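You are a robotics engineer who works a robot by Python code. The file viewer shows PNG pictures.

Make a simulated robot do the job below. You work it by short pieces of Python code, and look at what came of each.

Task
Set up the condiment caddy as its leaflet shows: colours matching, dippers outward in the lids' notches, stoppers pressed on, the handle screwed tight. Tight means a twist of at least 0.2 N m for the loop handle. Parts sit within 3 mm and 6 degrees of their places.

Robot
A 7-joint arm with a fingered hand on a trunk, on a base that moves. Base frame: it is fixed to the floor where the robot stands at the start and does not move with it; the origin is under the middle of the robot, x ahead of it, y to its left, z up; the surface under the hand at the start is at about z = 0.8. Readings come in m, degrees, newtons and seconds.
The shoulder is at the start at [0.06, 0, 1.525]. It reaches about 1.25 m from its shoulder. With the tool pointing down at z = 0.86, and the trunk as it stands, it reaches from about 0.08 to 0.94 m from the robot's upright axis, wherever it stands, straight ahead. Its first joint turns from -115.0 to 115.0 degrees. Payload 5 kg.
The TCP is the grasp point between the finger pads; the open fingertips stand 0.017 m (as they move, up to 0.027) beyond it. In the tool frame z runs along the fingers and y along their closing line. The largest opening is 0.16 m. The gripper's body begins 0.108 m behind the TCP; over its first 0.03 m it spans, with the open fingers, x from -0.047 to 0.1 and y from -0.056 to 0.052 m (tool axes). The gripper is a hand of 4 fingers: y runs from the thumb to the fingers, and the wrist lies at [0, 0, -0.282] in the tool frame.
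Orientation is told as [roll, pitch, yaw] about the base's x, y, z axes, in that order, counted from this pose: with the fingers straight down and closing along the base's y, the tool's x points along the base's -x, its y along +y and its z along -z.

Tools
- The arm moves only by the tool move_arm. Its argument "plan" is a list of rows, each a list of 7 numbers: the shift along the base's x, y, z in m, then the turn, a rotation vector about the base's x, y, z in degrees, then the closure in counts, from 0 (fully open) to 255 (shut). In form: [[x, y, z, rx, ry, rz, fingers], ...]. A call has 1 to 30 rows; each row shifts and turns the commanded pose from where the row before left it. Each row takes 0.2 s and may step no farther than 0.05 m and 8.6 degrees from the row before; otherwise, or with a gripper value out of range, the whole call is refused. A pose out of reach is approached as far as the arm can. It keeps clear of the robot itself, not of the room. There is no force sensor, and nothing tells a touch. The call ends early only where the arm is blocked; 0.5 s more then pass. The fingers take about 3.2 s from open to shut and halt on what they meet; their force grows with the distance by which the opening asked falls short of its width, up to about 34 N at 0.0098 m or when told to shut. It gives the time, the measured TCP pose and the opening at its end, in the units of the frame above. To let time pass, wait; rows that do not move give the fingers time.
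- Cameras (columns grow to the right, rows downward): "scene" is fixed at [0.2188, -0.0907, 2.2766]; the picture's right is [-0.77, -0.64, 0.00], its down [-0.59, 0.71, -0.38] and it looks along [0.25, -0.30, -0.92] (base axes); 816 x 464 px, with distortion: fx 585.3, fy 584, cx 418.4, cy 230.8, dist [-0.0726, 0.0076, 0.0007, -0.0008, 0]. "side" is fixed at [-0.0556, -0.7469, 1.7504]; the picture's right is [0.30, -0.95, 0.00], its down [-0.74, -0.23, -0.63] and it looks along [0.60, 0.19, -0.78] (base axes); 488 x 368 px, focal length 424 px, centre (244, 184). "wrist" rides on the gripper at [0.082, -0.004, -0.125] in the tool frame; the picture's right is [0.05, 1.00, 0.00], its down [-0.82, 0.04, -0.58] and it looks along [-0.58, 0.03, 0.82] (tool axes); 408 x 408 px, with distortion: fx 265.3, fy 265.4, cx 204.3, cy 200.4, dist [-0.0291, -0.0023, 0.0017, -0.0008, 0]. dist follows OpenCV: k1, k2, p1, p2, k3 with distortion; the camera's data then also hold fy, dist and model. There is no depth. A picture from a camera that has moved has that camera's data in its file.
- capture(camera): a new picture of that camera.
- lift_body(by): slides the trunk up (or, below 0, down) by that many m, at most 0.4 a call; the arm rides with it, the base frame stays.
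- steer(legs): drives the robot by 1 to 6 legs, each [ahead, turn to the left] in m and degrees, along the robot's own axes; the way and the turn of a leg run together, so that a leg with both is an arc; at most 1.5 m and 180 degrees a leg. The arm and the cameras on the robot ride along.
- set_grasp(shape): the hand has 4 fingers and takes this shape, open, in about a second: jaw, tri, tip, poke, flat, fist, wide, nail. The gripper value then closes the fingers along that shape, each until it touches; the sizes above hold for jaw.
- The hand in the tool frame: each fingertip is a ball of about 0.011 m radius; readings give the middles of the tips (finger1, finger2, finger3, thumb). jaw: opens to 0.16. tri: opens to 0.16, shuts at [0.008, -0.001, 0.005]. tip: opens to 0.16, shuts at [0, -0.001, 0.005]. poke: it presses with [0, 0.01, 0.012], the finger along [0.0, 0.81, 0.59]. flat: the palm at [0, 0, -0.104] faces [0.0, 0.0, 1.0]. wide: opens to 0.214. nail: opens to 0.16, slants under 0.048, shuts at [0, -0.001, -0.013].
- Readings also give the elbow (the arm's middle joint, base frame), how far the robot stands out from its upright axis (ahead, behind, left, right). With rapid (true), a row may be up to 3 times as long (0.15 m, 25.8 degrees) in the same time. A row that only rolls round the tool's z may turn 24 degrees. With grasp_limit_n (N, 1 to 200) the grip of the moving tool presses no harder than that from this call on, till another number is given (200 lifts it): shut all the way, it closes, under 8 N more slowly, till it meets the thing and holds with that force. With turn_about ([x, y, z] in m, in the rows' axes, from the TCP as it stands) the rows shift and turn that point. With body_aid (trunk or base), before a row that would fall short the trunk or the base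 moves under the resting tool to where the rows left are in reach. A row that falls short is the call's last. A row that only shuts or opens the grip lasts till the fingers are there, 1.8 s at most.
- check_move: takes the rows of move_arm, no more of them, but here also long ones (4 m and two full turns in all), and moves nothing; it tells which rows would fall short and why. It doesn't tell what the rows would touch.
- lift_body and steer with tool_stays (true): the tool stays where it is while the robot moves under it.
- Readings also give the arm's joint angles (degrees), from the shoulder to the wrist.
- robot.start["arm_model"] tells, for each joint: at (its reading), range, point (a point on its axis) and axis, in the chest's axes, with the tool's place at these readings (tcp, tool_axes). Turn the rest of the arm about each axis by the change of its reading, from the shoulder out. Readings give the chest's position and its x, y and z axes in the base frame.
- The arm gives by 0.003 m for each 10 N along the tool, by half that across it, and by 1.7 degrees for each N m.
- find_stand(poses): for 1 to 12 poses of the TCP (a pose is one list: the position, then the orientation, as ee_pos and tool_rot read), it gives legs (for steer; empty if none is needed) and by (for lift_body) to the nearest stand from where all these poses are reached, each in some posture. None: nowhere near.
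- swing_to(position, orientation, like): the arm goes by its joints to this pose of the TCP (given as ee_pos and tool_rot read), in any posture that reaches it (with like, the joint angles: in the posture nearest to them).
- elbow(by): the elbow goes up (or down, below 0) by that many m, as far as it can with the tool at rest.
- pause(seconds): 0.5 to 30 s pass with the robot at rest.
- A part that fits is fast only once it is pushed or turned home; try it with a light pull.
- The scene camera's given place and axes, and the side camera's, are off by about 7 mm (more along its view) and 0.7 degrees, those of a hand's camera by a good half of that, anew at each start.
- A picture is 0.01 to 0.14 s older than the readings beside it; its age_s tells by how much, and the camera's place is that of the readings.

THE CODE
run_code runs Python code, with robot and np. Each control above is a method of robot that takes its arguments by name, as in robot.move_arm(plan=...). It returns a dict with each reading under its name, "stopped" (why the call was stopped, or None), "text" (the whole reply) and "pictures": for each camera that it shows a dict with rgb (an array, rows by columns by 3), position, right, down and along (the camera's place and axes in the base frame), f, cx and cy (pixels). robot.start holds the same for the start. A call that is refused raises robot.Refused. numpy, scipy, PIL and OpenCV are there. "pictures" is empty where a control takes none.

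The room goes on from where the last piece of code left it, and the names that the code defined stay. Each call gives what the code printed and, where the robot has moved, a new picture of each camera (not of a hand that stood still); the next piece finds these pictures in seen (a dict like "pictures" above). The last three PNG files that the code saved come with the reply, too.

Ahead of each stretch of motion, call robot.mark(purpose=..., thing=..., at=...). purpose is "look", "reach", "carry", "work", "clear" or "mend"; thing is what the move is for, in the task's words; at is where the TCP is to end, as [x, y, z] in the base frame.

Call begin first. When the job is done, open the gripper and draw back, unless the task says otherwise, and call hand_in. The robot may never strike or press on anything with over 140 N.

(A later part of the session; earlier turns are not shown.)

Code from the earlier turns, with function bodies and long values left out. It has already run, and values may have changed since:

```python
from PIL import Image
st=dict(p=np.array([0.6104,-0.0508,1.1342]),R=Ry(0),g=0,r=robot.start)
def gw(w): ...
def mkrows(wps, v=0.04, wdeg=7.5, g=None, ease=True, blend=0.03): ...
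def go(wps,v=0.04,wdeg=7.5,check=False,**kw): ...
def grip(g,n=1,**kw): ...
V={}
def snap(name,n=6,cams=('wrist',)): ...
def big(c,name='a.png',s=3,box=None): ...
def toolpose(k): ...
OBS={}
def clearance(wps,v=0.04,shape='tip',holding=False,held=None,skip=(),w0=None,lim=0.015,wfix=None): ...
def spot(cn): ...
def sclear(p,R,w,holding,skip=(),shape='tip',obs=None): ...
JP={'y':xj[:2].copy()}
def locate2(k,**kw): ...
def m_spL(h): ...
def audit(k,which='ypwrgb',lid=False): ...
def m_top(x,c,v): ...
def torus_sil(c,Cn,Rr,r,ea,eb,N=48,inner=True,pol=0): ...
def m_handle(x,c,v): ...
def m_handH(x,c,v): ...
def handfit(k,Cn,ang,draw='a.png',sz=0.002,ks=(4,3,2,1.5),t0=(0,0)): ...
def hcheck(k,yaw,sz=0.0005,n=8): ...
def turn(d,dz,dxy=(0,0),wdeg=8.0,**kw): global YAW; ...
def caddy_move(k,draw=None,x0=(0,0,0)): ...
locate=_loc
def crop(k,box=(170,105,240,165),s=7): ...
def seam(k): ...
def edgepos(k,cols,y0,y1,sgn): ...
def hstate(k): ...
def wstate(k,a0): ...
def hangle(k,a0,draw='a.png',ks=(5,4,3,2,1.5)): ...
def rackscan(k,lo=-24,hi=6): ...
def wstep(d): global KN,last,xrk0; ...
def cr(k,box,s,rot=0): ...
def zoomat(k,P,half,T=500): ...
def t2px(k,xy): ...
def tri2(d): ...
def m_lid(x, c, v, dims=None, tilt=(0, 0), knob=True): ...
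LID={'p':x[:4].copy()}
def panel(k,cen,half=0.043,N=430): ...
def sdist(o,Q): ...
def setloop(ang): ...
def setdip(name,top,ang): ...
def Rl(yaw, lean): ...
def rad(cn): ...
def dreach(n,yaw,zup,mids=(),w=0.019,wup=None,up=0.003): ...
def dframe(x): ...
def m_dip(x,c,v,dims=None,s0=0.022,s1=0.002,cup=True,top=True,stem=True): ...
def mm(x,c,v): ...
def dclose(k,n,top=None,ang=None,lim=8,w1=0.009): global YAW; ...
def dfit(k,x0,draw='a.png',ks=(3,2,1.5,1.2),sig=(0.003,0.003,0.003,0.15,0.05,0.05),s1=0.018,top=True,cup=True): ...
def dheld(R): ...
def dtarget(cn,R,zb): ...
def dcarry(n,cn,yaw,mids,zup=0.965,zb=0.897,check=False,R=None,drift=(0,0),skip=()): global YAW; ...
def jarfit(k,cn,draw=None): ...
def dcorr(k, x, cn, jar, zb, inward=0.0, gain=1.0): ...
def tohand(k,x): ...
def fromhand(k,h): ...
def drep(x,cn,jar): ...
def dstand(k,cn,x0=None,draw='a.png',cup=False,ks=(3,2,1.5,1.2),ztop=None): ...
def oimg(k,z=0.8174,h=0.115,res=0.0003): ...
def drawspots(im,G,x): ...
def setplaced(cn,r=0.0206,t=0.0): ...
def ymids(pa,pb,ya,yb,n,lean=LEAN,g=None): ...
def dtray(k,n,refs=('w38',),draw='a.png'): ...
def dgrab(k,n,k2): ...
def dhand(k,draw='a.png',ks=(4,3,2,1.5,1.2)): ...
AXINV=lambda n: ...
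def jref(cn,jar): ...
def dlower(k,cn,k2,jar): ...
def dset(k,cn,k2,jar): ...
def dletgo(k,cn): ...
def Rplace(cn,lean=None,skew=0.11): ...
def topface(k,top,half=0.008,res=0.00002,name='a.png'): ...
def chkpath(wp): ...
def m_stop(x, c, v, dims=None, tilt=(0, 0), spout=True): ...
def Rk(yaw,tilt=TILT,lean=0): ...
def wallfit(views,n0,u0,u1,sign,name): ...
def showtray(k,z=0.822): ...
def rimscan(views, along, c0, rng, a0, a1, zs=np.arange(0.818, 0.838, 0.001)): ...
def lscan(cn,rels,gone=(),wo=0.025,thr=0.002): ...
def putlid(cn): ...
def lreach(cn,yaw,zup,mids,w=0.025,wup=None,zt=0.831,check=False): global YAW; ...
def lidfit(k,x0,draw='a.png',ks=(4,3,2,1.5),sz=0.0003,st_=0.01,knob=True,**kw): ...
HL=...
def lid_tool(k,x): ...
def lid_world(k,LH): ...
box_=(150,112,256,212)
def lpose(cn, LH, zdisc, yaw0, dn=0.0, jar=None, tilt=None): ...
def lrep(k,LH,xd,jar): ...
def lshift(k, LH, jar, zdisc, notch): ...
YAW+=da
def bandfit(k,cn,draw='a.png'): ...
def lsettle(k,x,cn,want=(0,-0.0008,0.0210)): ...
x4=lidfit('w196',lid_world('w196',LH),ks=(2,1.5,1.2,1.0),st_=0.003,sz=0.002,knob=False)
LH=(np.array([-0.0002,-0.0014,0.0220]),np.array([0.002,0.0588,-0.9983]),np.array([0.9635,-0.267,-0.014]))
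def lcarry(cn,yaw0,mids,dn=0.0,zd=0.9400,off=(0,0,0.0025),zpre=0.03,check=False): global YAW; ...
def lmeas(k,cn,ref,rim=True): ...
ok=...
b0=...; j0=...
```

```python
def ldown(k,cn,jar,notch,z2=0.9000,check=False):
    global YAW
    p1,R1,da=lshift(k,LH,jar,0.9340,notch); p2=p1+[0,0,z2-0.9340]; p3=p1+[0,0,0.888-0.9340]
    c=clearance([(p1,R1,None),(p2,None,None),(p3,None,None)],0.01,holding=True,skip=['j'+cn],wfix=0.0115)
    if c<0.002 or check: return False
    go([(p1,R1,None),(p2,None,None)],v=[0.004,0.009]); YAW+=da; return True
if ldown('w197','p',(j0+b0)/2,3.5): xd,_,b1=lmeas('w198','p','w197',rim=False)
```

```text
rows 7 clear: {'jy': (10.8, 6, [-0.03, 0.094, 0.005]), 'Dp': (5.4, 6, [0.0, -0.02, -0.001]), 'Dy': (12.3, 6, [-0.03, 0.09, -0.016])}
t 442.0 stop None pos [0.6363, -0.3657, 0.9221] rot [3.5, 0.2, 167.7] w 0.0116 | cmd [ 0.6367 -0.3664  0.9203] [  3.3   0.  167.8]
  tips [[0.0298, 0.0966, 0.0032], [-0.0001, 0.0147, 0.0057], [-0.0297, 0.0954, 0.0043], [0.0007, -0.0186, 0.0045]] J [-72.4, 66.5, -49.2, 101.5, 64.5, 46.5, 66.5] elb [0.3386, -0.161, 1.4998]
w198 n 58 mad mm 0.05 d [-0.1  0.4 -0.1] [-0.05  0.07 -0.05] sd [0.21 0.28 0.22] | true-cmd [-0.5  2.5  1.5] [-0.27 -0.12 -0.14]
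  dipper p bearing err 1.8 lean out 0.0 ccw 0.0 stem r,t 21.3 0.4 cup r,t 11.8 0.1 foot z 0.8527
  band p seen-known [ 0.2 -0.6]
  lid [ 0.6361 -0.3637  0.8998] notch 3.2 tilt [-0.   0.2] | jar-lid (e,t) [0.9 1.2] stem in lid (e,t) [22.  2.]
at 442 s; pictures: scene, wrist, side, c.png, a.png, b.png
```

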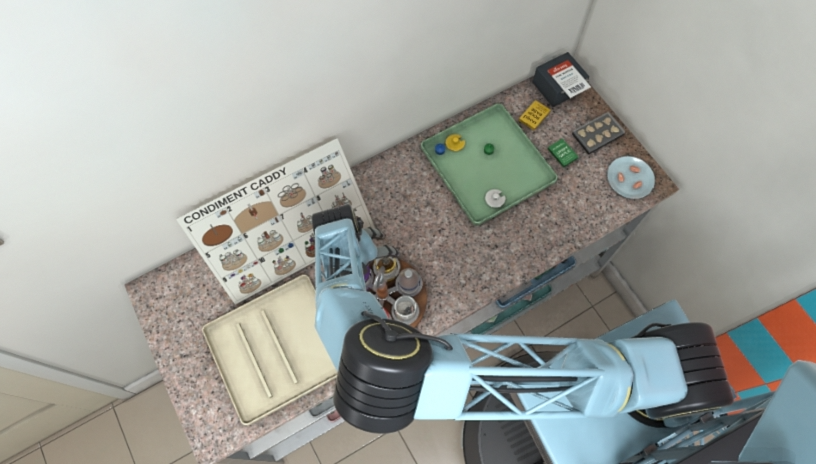

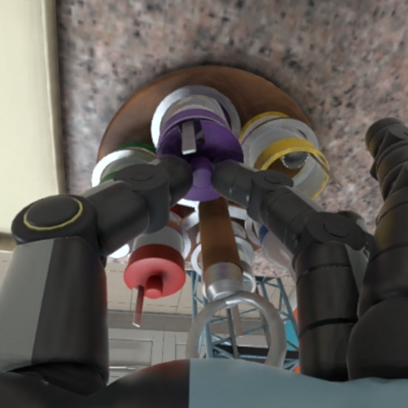

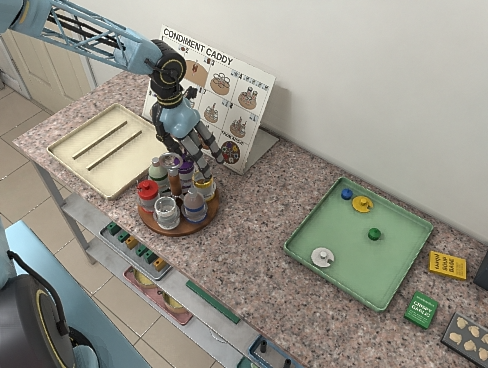

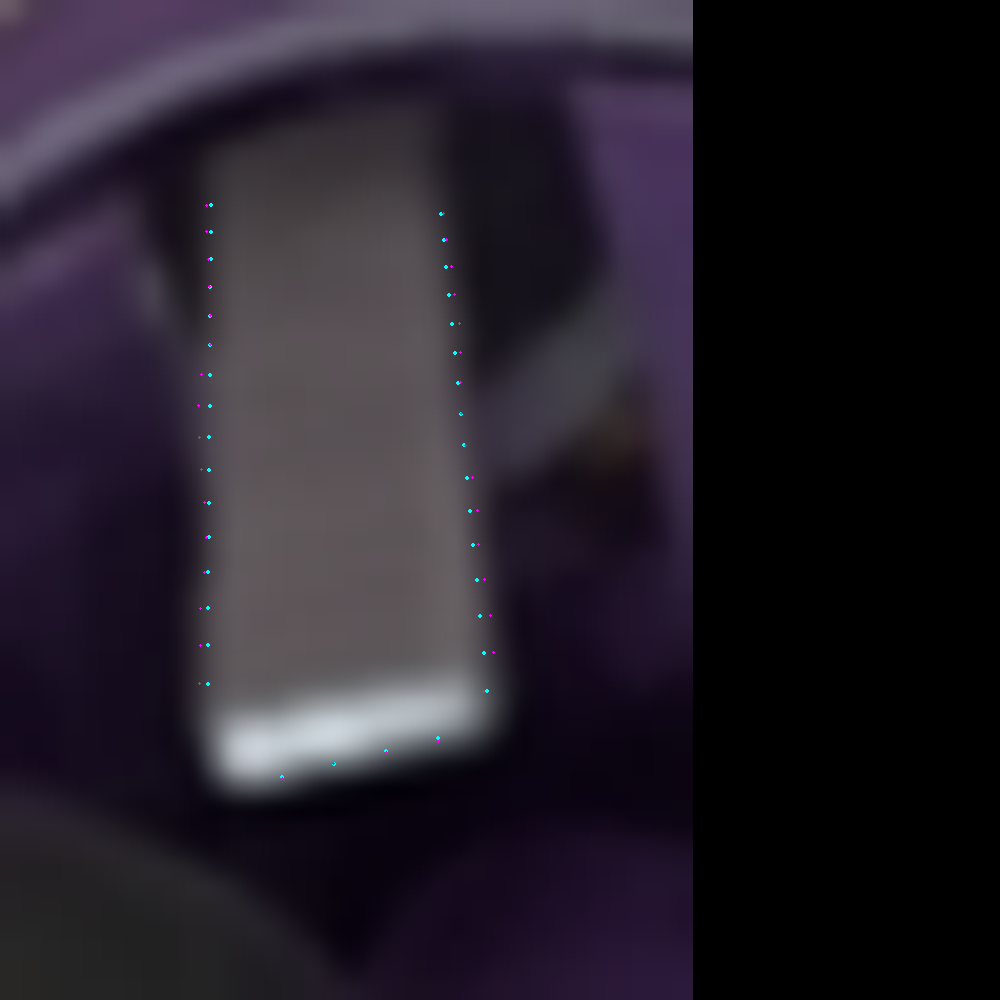

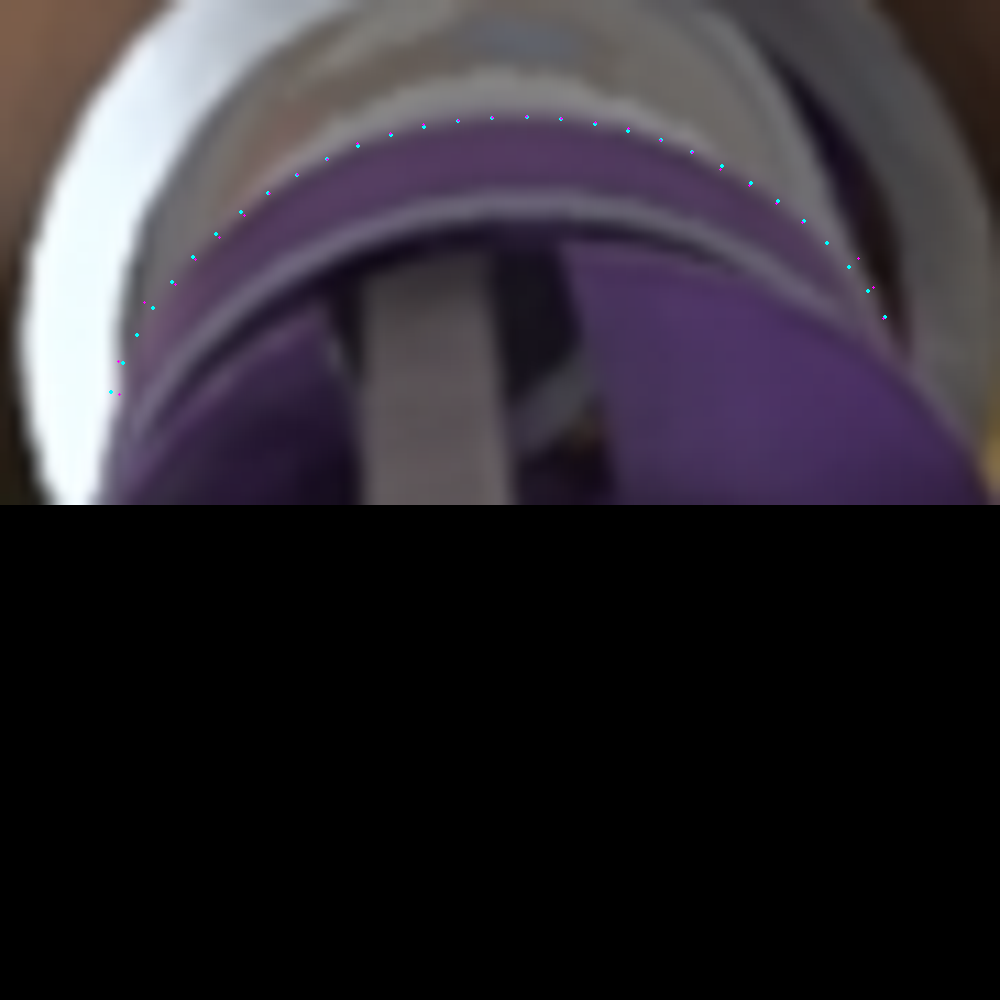

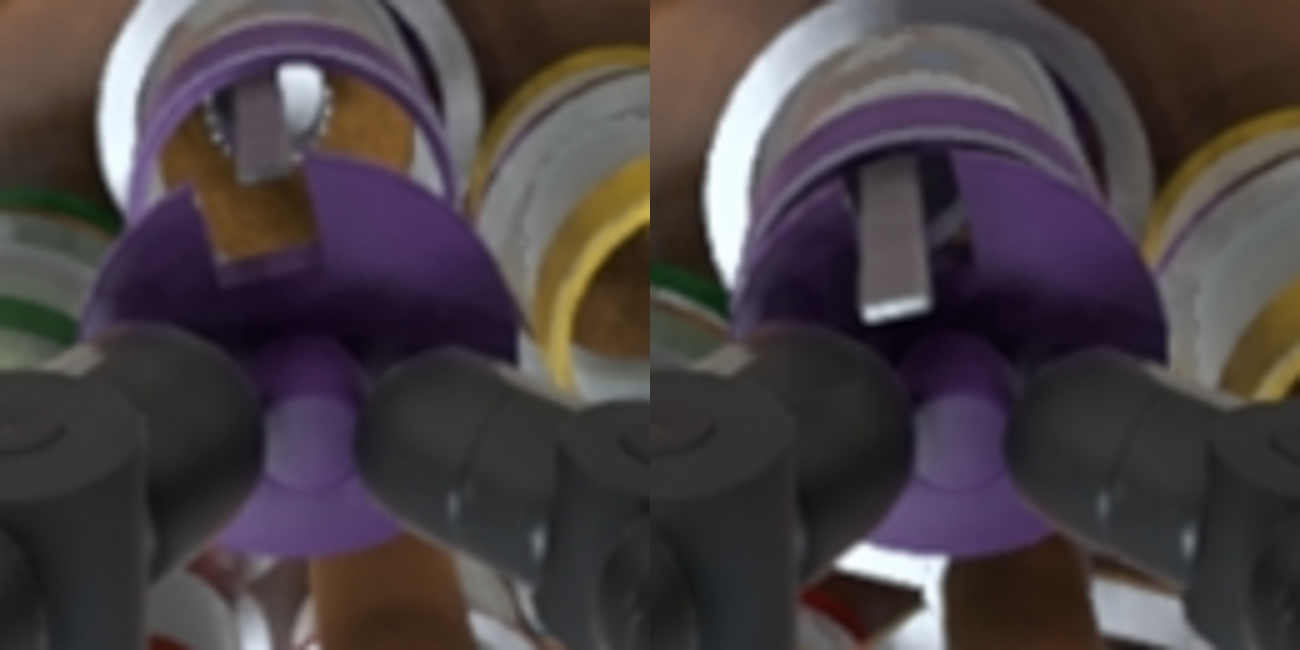

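```python
def lseat(k,jar,gain=1.0,zend=0.8878):
    x=lid_world(k,LH); d=np.r_[(jar-x[:2])*gain,0]
    p1=st['p']+d+[0,0,-0.003]; p2=np.r_[p1[:2],st['p'][2]+zend-x[2]]
    go([(p1,None,None),(p2,None,None)],v=[0.003,0.004])
lseat('w198',b1+(j0-b0)/2)
xd,_,b2=lmeas('w199','p','w198',rim=False)
```

```text
t 443.5 stop None pos [0.6372, -0.3632, 0.9135] rot [3.3, 0.3, 167.6] w 0.0116 | cmd [ 0.6377 -0.3653  0.9083] [  3.3   0.  167.8]
  tips [[0.0298, 0.0966, 0.0032], [-0.0001, 0.0147, 0.0057], [-0.0297, 0.0954, 0.0043], [0.0007, -0.0186, 0.0045]] J [-72.0, 67.2, -48.4, 101.1, 65.0, 45.8, 66.4] elb [0.3406, -0.1583, 1.494]
w199 n 47 mad mm 0.07 d [-0.2  0.8 -0.1] [-0.06  0.05 -0.06] sd [0.26 0.28 0.23] | true-cmd [-0.9  2.8  3.8] [-0.21 -0.25 -0.17]
  dipper p bearing err 1.9 lean out 0.0 ccw 0.0 stem r,t 20.9 0.2 cup r,t 11.4 -0.1 foot z 0.8527
  band p seen-known [-0.2 -0.7]
  lid [ 0.6368 -0.3624  0.8901] notch 3.2 tilt [-0.2  0.1] | jar-lid (e,t) [-0.3 -0.2] stem in lid (e,t) [20.8  0.5]
at 443 s; pictures: scene, wrist, side, c.png, a.png, b.png
```

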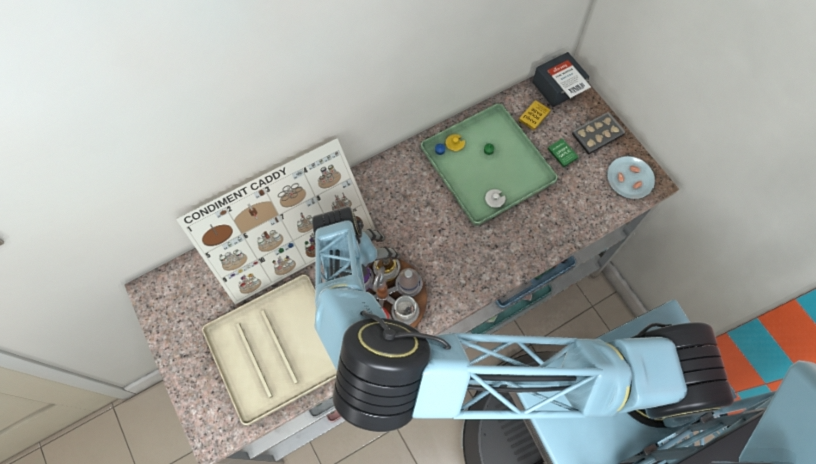

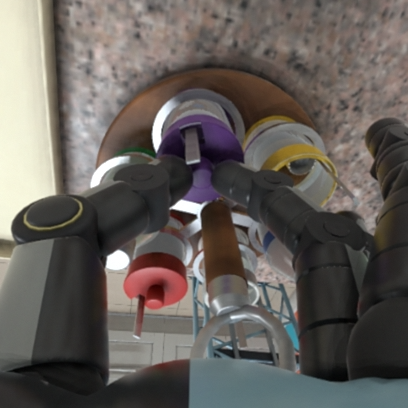

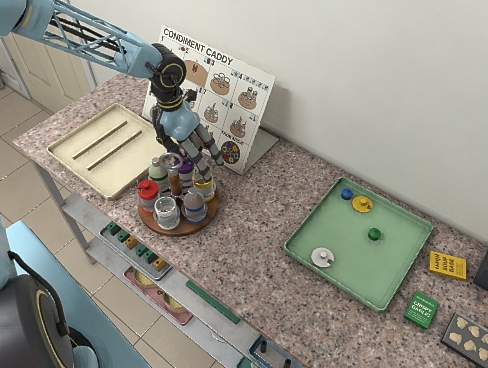

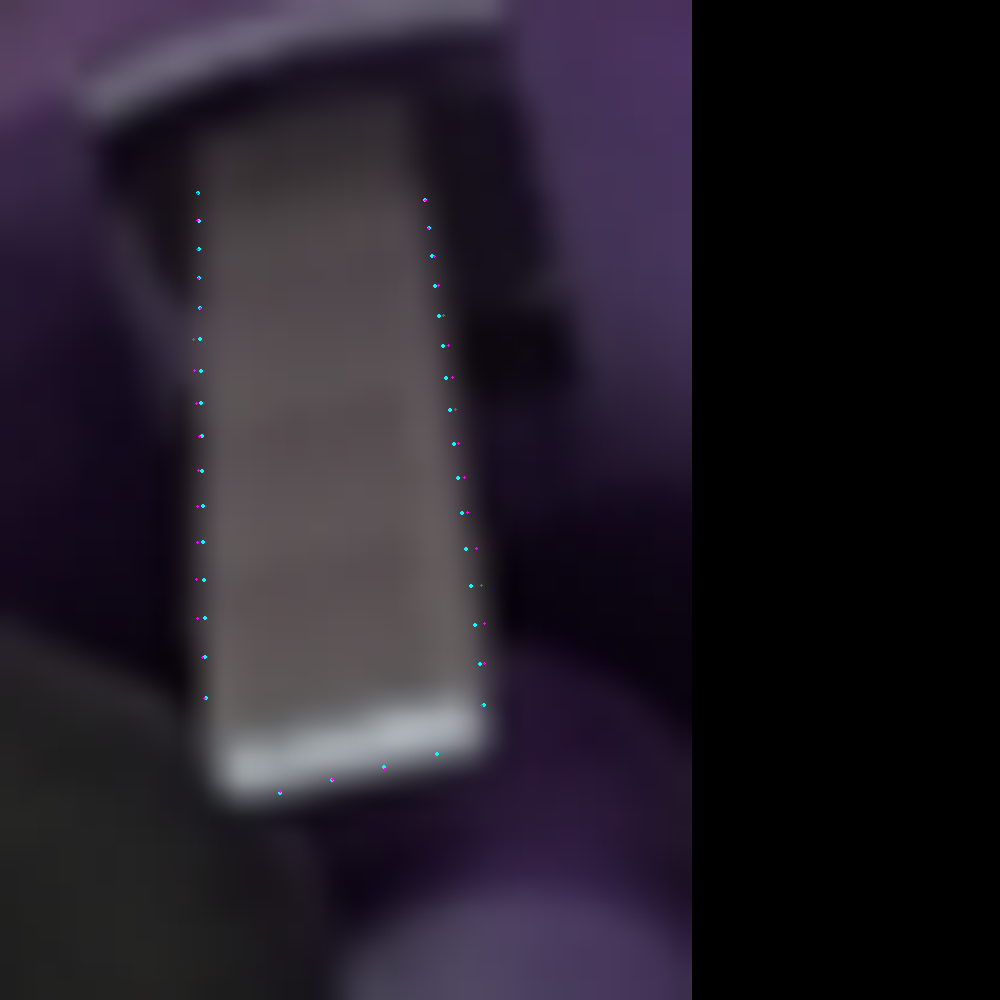

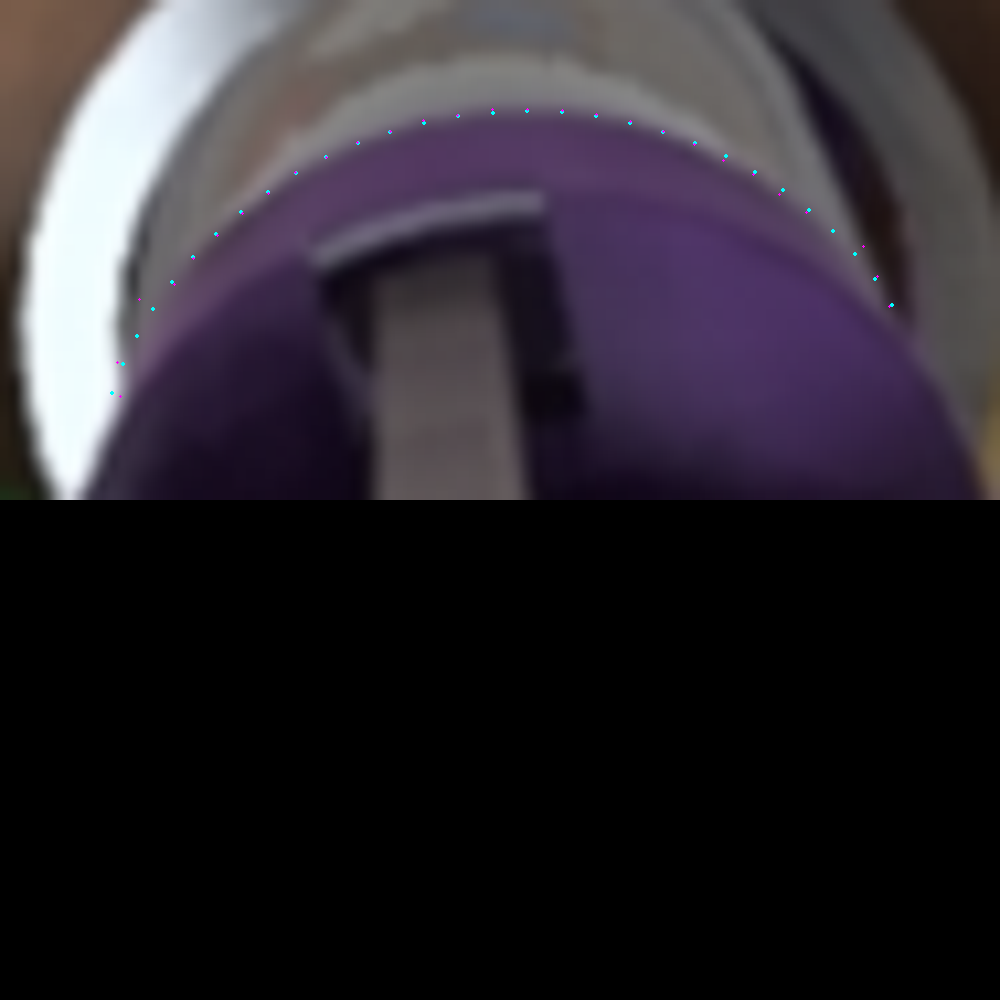

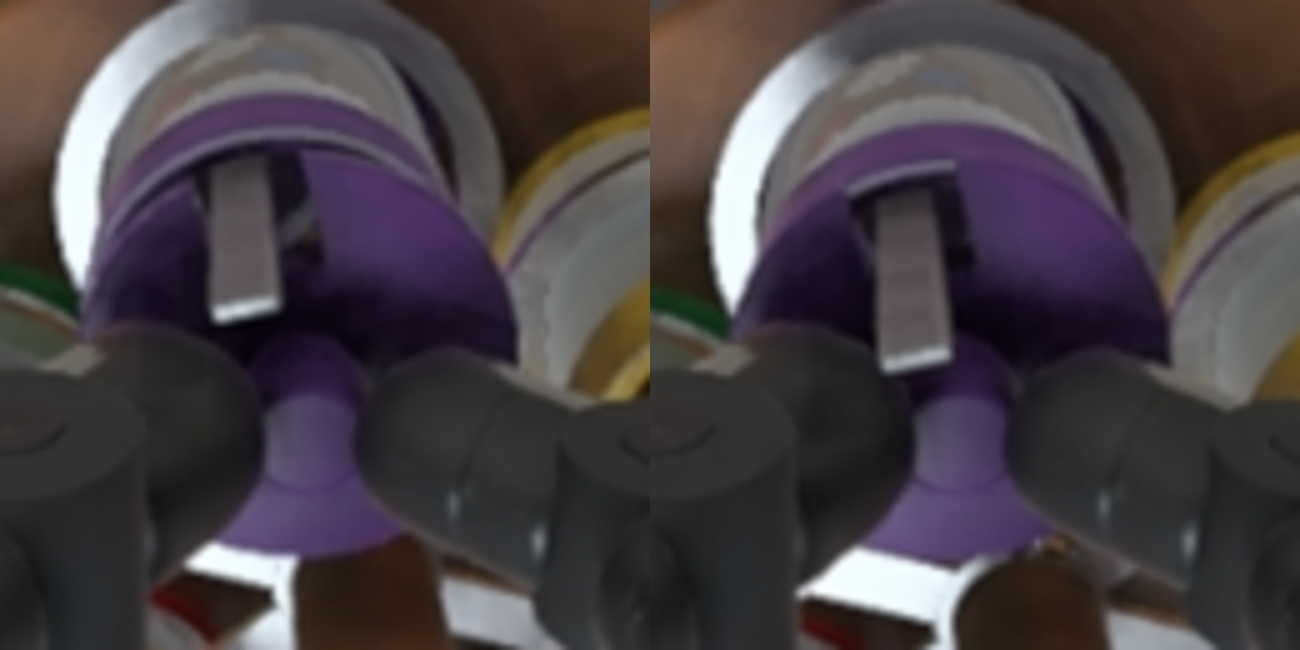

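```python
NM={'r':'red','p':'purple','y':'yellow','w':'white','g':'green','b':'blue'}
def lfree(cn,k,ease=0.0015,z=0.97):
    robot.mark(purpose='clear',thing=NM[cn]+' lid',at=[float(st['p'][0]),float(st['p'][1]),z])
    rows=[[0,0,ease,0,0,0,255.0],[0,0,0,0,0,0,255.0]]
    r=robot.move_arm(plan=rows,grasp_limit_n=2); st.update(p=st['p']+[0,0,ease],r=r); grip(gw(0.025)); putlid(cn)
    wp=[(st['p']+[0,0,0.012],None,None),(np.r_[st['p'][:2],z],None,None)]
    if clearance(wp,[0.008,0.025],skip=['j'+cn,'k'+cn])>0.002:
        go(wp,[0.008,0.025]); snap(k); locate2(k); big(V[k],'b.png',2.5)
        x=lidfit(k,np.r_[JP[cn],0.890,np.radians(rad(cn)[1])],ks=(2,1.5,1.2),st_=0.003,sz=0.001)
        dstand(k,cn,draw=None); bandfit(k,cn,draw=None); print('lid-spot',((x[:2]-spot(cn))*1000).round(1),'notch err %.1f'%((np.degrees(x[3])-rad(cn)[1]+180)%360-180))
lfree('p','w200')
```

```text
t 445.9 stop None pos [0.6374, -0.3632, 0.9133] rot [3.5, 0.2, 167.7] w 0.0244 | cmd [ 0.6377 -0.3653  0.9098] [  3.3   0.  167.8]
  tips [[0.0298, 0.124, -0.0141], [-0.0006, 0.0227, 0.0072], [-0.0298, 0.1237, -0.0129], [0.0004, -0.0253, 0.0051]] J [-72.0, 67.2, -48.4, 101.0, 64.9, 45.9, 66.5] elb [0.3406, -0.1583, 1.494]
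rows 5 clear: {'Dp': (8.6, 2, [0.0, -0.025, 0.004])}
t 447.5 stop None pos [0.6362, -0.3633, 0.9732] rot [3.6, 0.2, 167.8] w 0.0245 | cmd [ 0.6377 -0.3653  0.97  ] [  3.3   0.  167.8]
  tips [[0.03, 0.1222, -0.0129], [-0.0006, 0.0227, 0.0072], [-0.0298, 0.1241, -0.0137], [0.0004, -0.0253, 0.0051]] J [-74.4, 63.0, -52.5, 102.6, 61.2, 49.6, 68.2] elb [0.3183, -0.1564, 1.5264]
w200 n 160 mad mm 0.04 d [0.3 0.3 0.1] [-0.05 -0.02 -0.02] sd [0.14 0.21 0.2 ] | true-cmd [-1.2  2.7  2.3] [-0.25 -0.16 -0.13]
  lid [ 0.6369 -0.3629  0.8916] notch 4.0 tilt [ 0.1 -0. ]
  dipper p bearing err 0.5 lean out 0.0 ccw 0.0 stem r,t 20.8 0.0 cup r,t 11.3 -0.1 foot z 0.8525
  band p seen-known [-0.5 -0.7]
lid-spot [-0.9  0.2] notch err 1.5
at 447 s; pictures: scene, wrist, side, b.png, a.png
```

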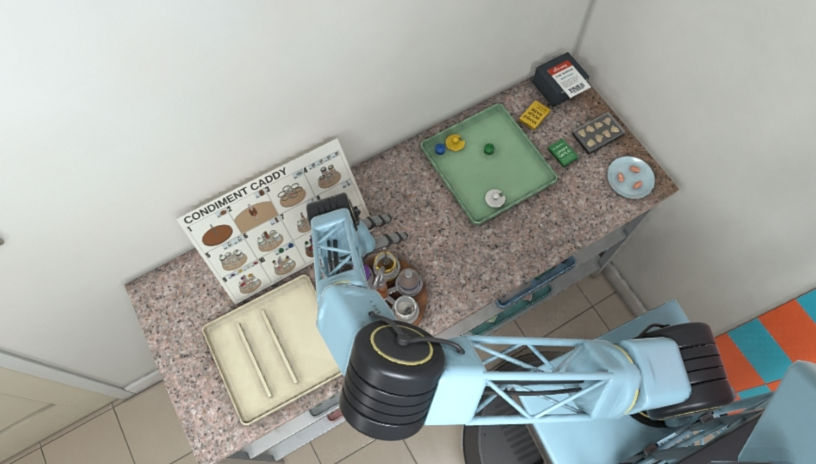

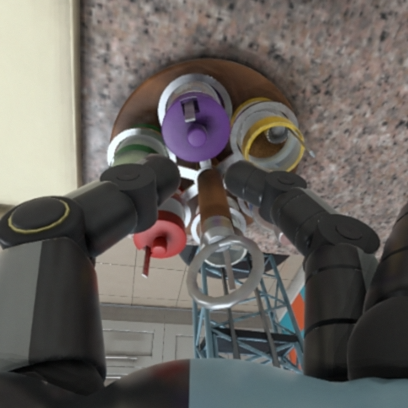

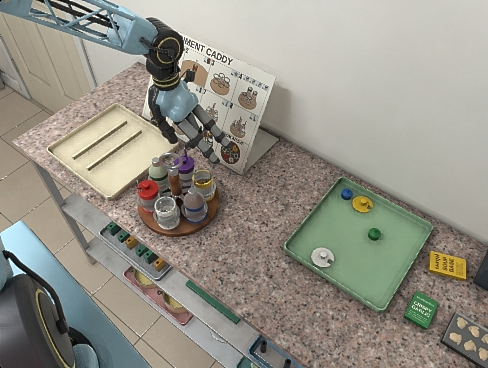

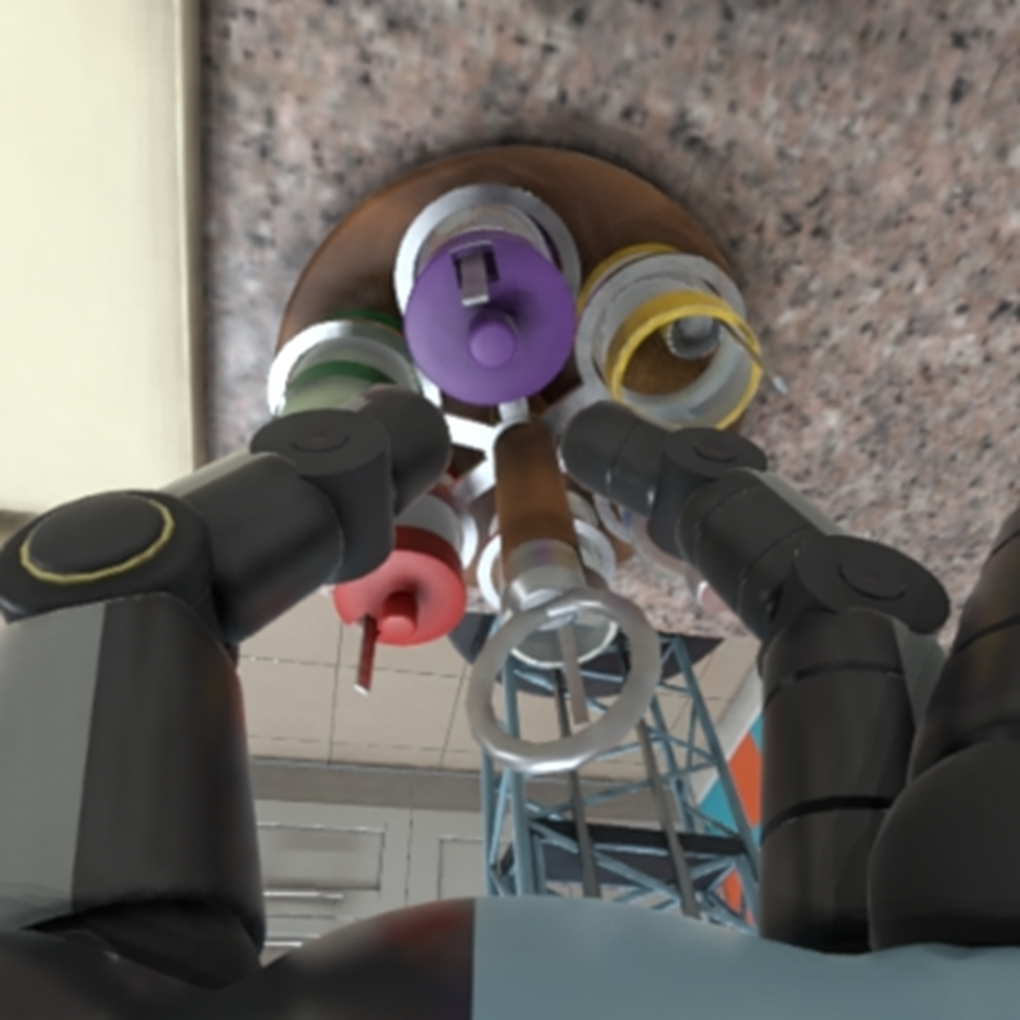

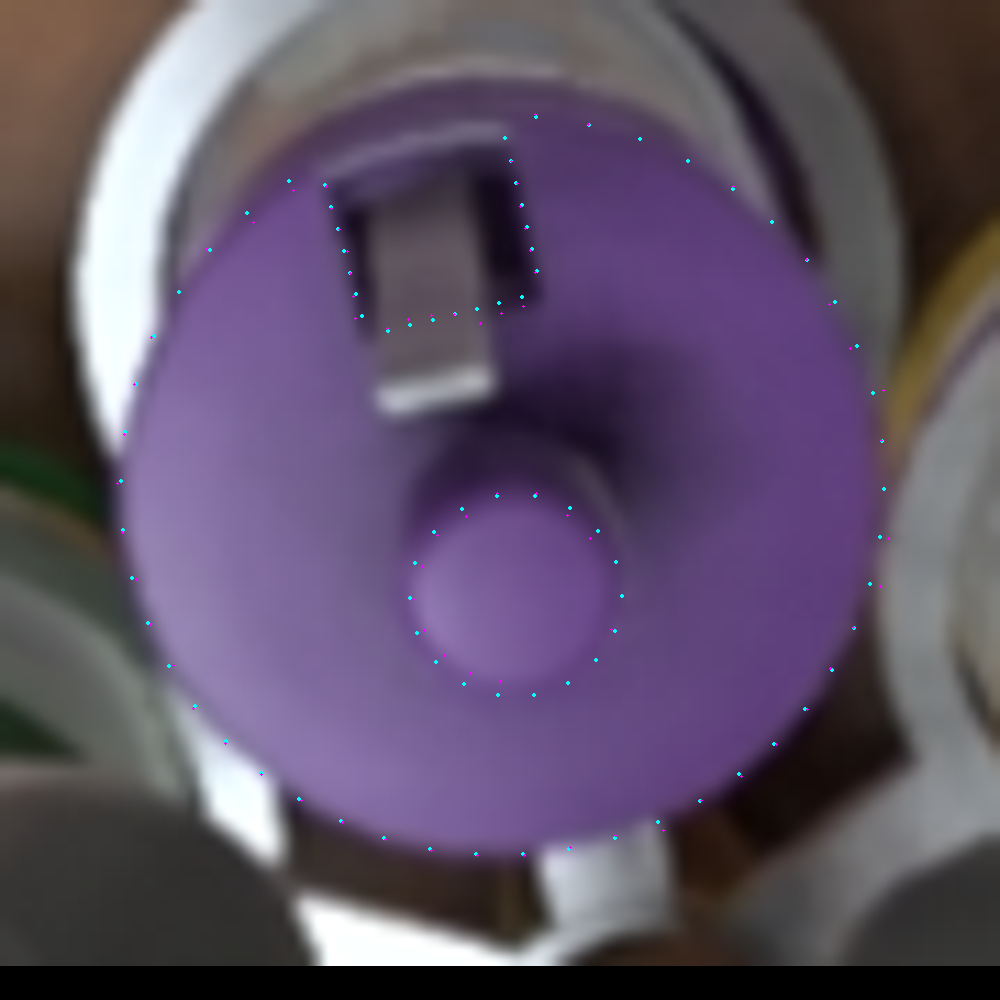

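```python
ok=lreach('y',-281,0.975,[(np.array([0.65,-0.47,0.99]),Rk(-200,2.5),None),(np.array([0.66,-0.66,0.985]),Rk(-250,1),None),(np.array([0.688,-0.80,0.94]),Rk(-278,0),None)],zt=0.833)
def lpre(k,cn):
    snap(k); locate(k); big(V[k],'b.png',2.5)
    x=lidfit(k,np.r_[LID[cn][:2],0.8101,LID[cn][3]],ks=(2.5,1.5,1.2,1.0),st_=0.002,draw=None)
    x=lidfit(k,x,ks=(1.5,1.2,1.0),st_=0.002,sz=0.002,knob=False); print(lid_tool(k,x),toolpose(k)[0]); return x
if ok: xa=lpre('w201','y')
```

```text
rows 22 clear: {'wall': (13.3, 18, [0.0, -0.056, -0.056]), 'gB': (6.1, 21, [0.0, -0.026, -0.001]), 'gfloor': (13.0, 21, [0.0, -0.025, 0.004]), 'lyk': (4.9, 21, [0.0, 0.023, 0.006])}
every row is in reach
t 452.1 stop None pos [0.6977, -0.8547, 0.8375] rot [0.1, 0.0, 79.0] w 0.0246 | cmd [ 0.701  -0.8558  0.833 ] [ 0.  0. 79.]
  tips [[0.03, 0.1222, -0.0129], [-0.0006, 0.0227, 0.0072], [-0.0298, 0.1241, -0.0137], [0.0004, -0.0253, 0.0051]] J [-27.4, 85.7, -57.6, 71.0, 73.7, 61.3, 126.2] elb [0.4873, -0.5004, 1.3313]
w201 n 160 mad mm 0.05 d [2.1 1.5 0.4] [ 0.05  0.03 -0.06] sd [0.15 0.13 0.16] | true-cmd [-1.7  1.7  2.9] [-0.05  0.15  0.11]
  lid [ 0.7017 -0.8564  0.8105] notch -111.3 tilt [-0.  -0.1]
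  lid [ 0.7016 -0.8568  0.8113] notch -111.2 tilt [-0. -0.]
(array([ 0.0021, -0.0028,  0.0246]), array([ 0.002,  0.003, -1.   ]), array([0.9838, 0.1793, 0.0025])) [ 0.6993 -0.8541  0.8359]
at 452 s; pictures: scene, wrist, side, b.png, a.png
```

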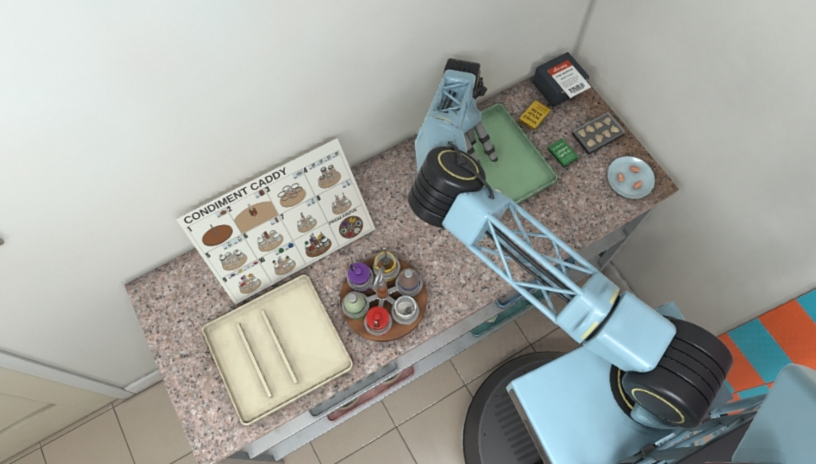

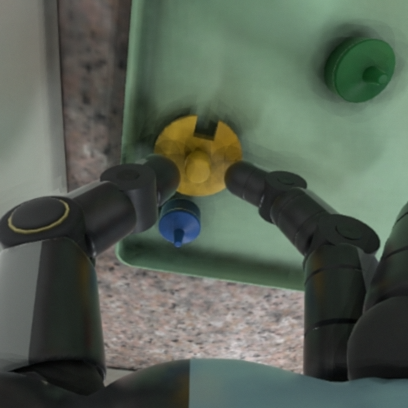

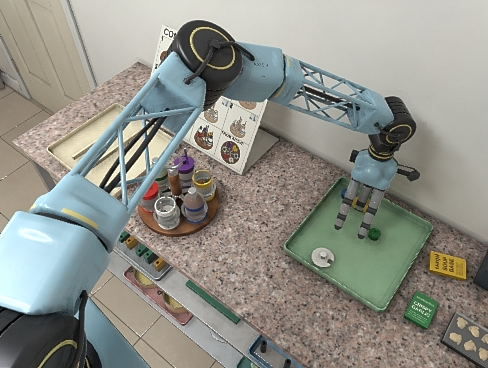

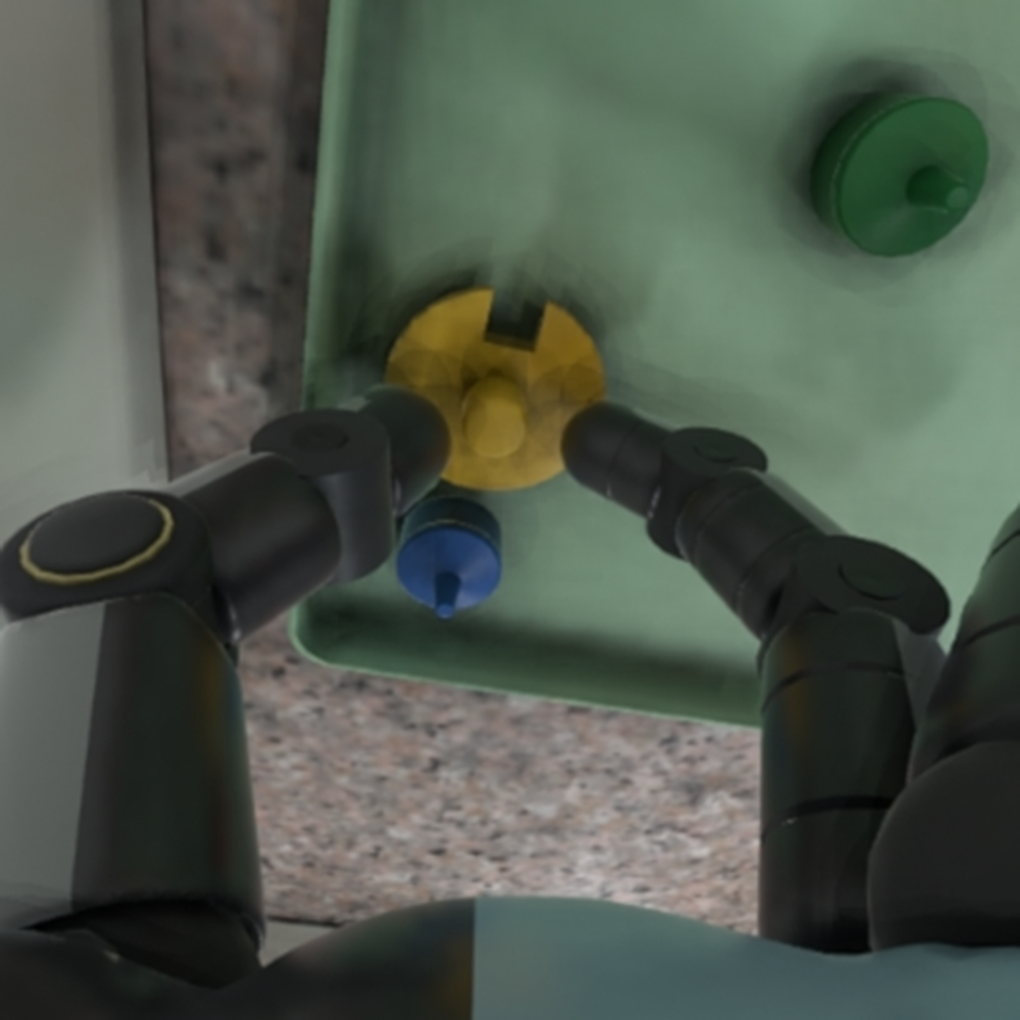

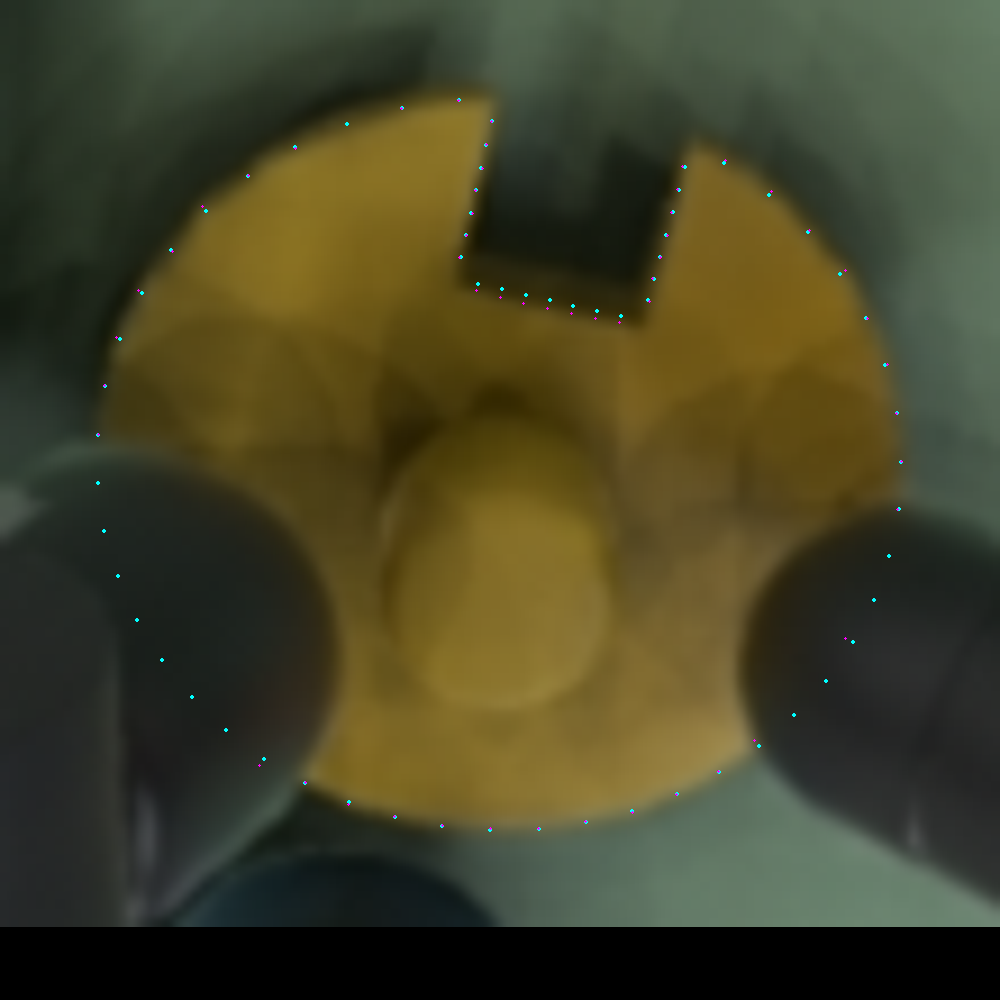

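```python
def lpick(k,x,cn,want,k1,k2,dxy=(0,0)):
    global LH
    lsettle(k,x,cn,want)
    snap(k1); locate(k1)
    x3=lidfit(k1,x[:4],ks=(2.5,1.5,1.2,1.0),st_=0.002,sz=0.001,knob=False,draw=None); LH=lid_tool(k1,x3); print(LH)
    tp=np.array(st['r']['fingertips']); gap=tp[1,1]-tp[3,1]
    if not(0.030<gap<0.039 and LH[0][2]<0.0232 and abs(LH[0][0])<0.002): print('grip doubtful',gap); big(V[k1],'b.png',2.5); return False
    for q in ('l'+cn,'l'+cn+'k'): OBS.pop(q,None)
    robot.mark(purpose='carry',thing=NM[cn]+' lid',at=[float(JP[cn][0]),float(JP[cn][1]),0.908])
    go([(st['p']+[0,0,0.012],None,None),(st['p']+[*dxy,0.05],None,None)],v=[0.008,0.025])
    snap(k2); locate(k2)
    x4=lidfit(k2,lid_world(k2,LH),ks=(2,1.5,1.2,1.0),st_=0.003,sz=0.002,knob=False); L2=lid_tool(k2,x4); print(L2)
    LH=tuple((a+b)/2 for a,b in zip(LH,L2))
    Image.fromarray(np.hstack([crop(q,box_,6) for q in (k1,k2)])).save('b.png'); return True
p,R=toolpose('w201'); tgt=p+R@(np.array([0.0019,-0.0026,0.0045]))
print(sclear(tgt,R,0.025,False,skip=['ly','lyk']),sclear(tgt,R,0.012,True,skip=['ly','lyk']))
lpick('w201',xa,'y',(0.0002,-0.0004,0.0200),'w202','w203',dxy=(-0.004,0))
```

```text
(np.float64(0.00461692613304091), 'gB') (np.float64(0.006012636595700612), 'sg')
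shift [ 2.  -2.3 -4.6]
t 452.9 stop None pos [0.702, -0.8572, 0.8323] rot [0.1, -0.1, 79.0] w 0.0246 | cmd [ 0.703  -0.8581  0.8284] [ 0.  0. 79.]
  tips [[0.03, 0.1222, -0.0129], [-0.0005, 0.0227, 0.0065], [-0.0298, 0.1241, -0.0137], [0.0004, -0.0253, 0.0051]] J [-26.9, 86.3, -57.5, 69.7, 73.5, 61.4, 126.8] elb [0.4852, -0.5034, 1.323]
t 454.4 stop None pos [0.7021, -0.8572, 0.8319] rot [0.1, -0.1, 79.0] w 0.0119 | cmd [ 0.703  -0.8581  0.8284] [ 0.  0. 79.]
  tips [[0.0294, 0.1098, -0.0033], [0.0002, 0.0139, 0.0063], [-0.0296, 0.111, -0.0046], [0.0003, -0.0191, 0.0024]] J [-26.9, 86.3, -57.5, 69.7, 73.6, 61.3, 126.8] elb [0.4852, -0.5034, 1.323]
w202 n 160 mad mm 0.05 d [ 1.   1.1 -0. ] [ 0.04  0.11 -0.06] sd [0.16 0.15 0.17] | true-cmd [0.3 1.9 2.3] [-0.02  0.16  0.12]
  lid [ 0.7036 -0.8555  0.8097] notch -108.0 tilt [-0.  0.]
(array([-0.0007, -0.0002,  0.021 ]), array([ 0.0006,  0.0028, -1.    ]), array([0.9923, 0.1235, 0.0009]))
t 455.9 stop None pos [0.6967, -0.8549, 0.8796] rot [0.1, 0.0, 79.0] w 0.0114 | cmd [ 0.699  -0.8581  0.8784] [ 0.  0. 79.]
  tips [[0.0303, 0.0944, 0.004], [0.0002, 0.0139, 0.0063], [-0.0306, 0.0937, 0.0042], [0.0007, -0.019, 0.0039]] J [-28.4, 82.8, -59.2, 73.2, 72.5, 63.2, 125.6] elb [0.4877, -0.4955, 1.3544]
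w203 n 160 mad mm 0.05 d [ 1.  -1.6 -0.3] [-0.02  0.   -0.02] sd [0.14 0.13 0.19] | true-cmd [-0.7  3.6  1.2] [-0.04  0.15  0.11]
  lid [ 0.6992 -0.855   0.8595] notch -109.6 tilt [-0.1  0. ]
(array([ 0.0002, -0.0011,  0.0201]), array([ 0.0007,  0.0038, -1.    ]), array([0.9884, 0.1517, 0.0012]))
at 456 s; pictures: scene, wrist, side, a.png, b.png
```

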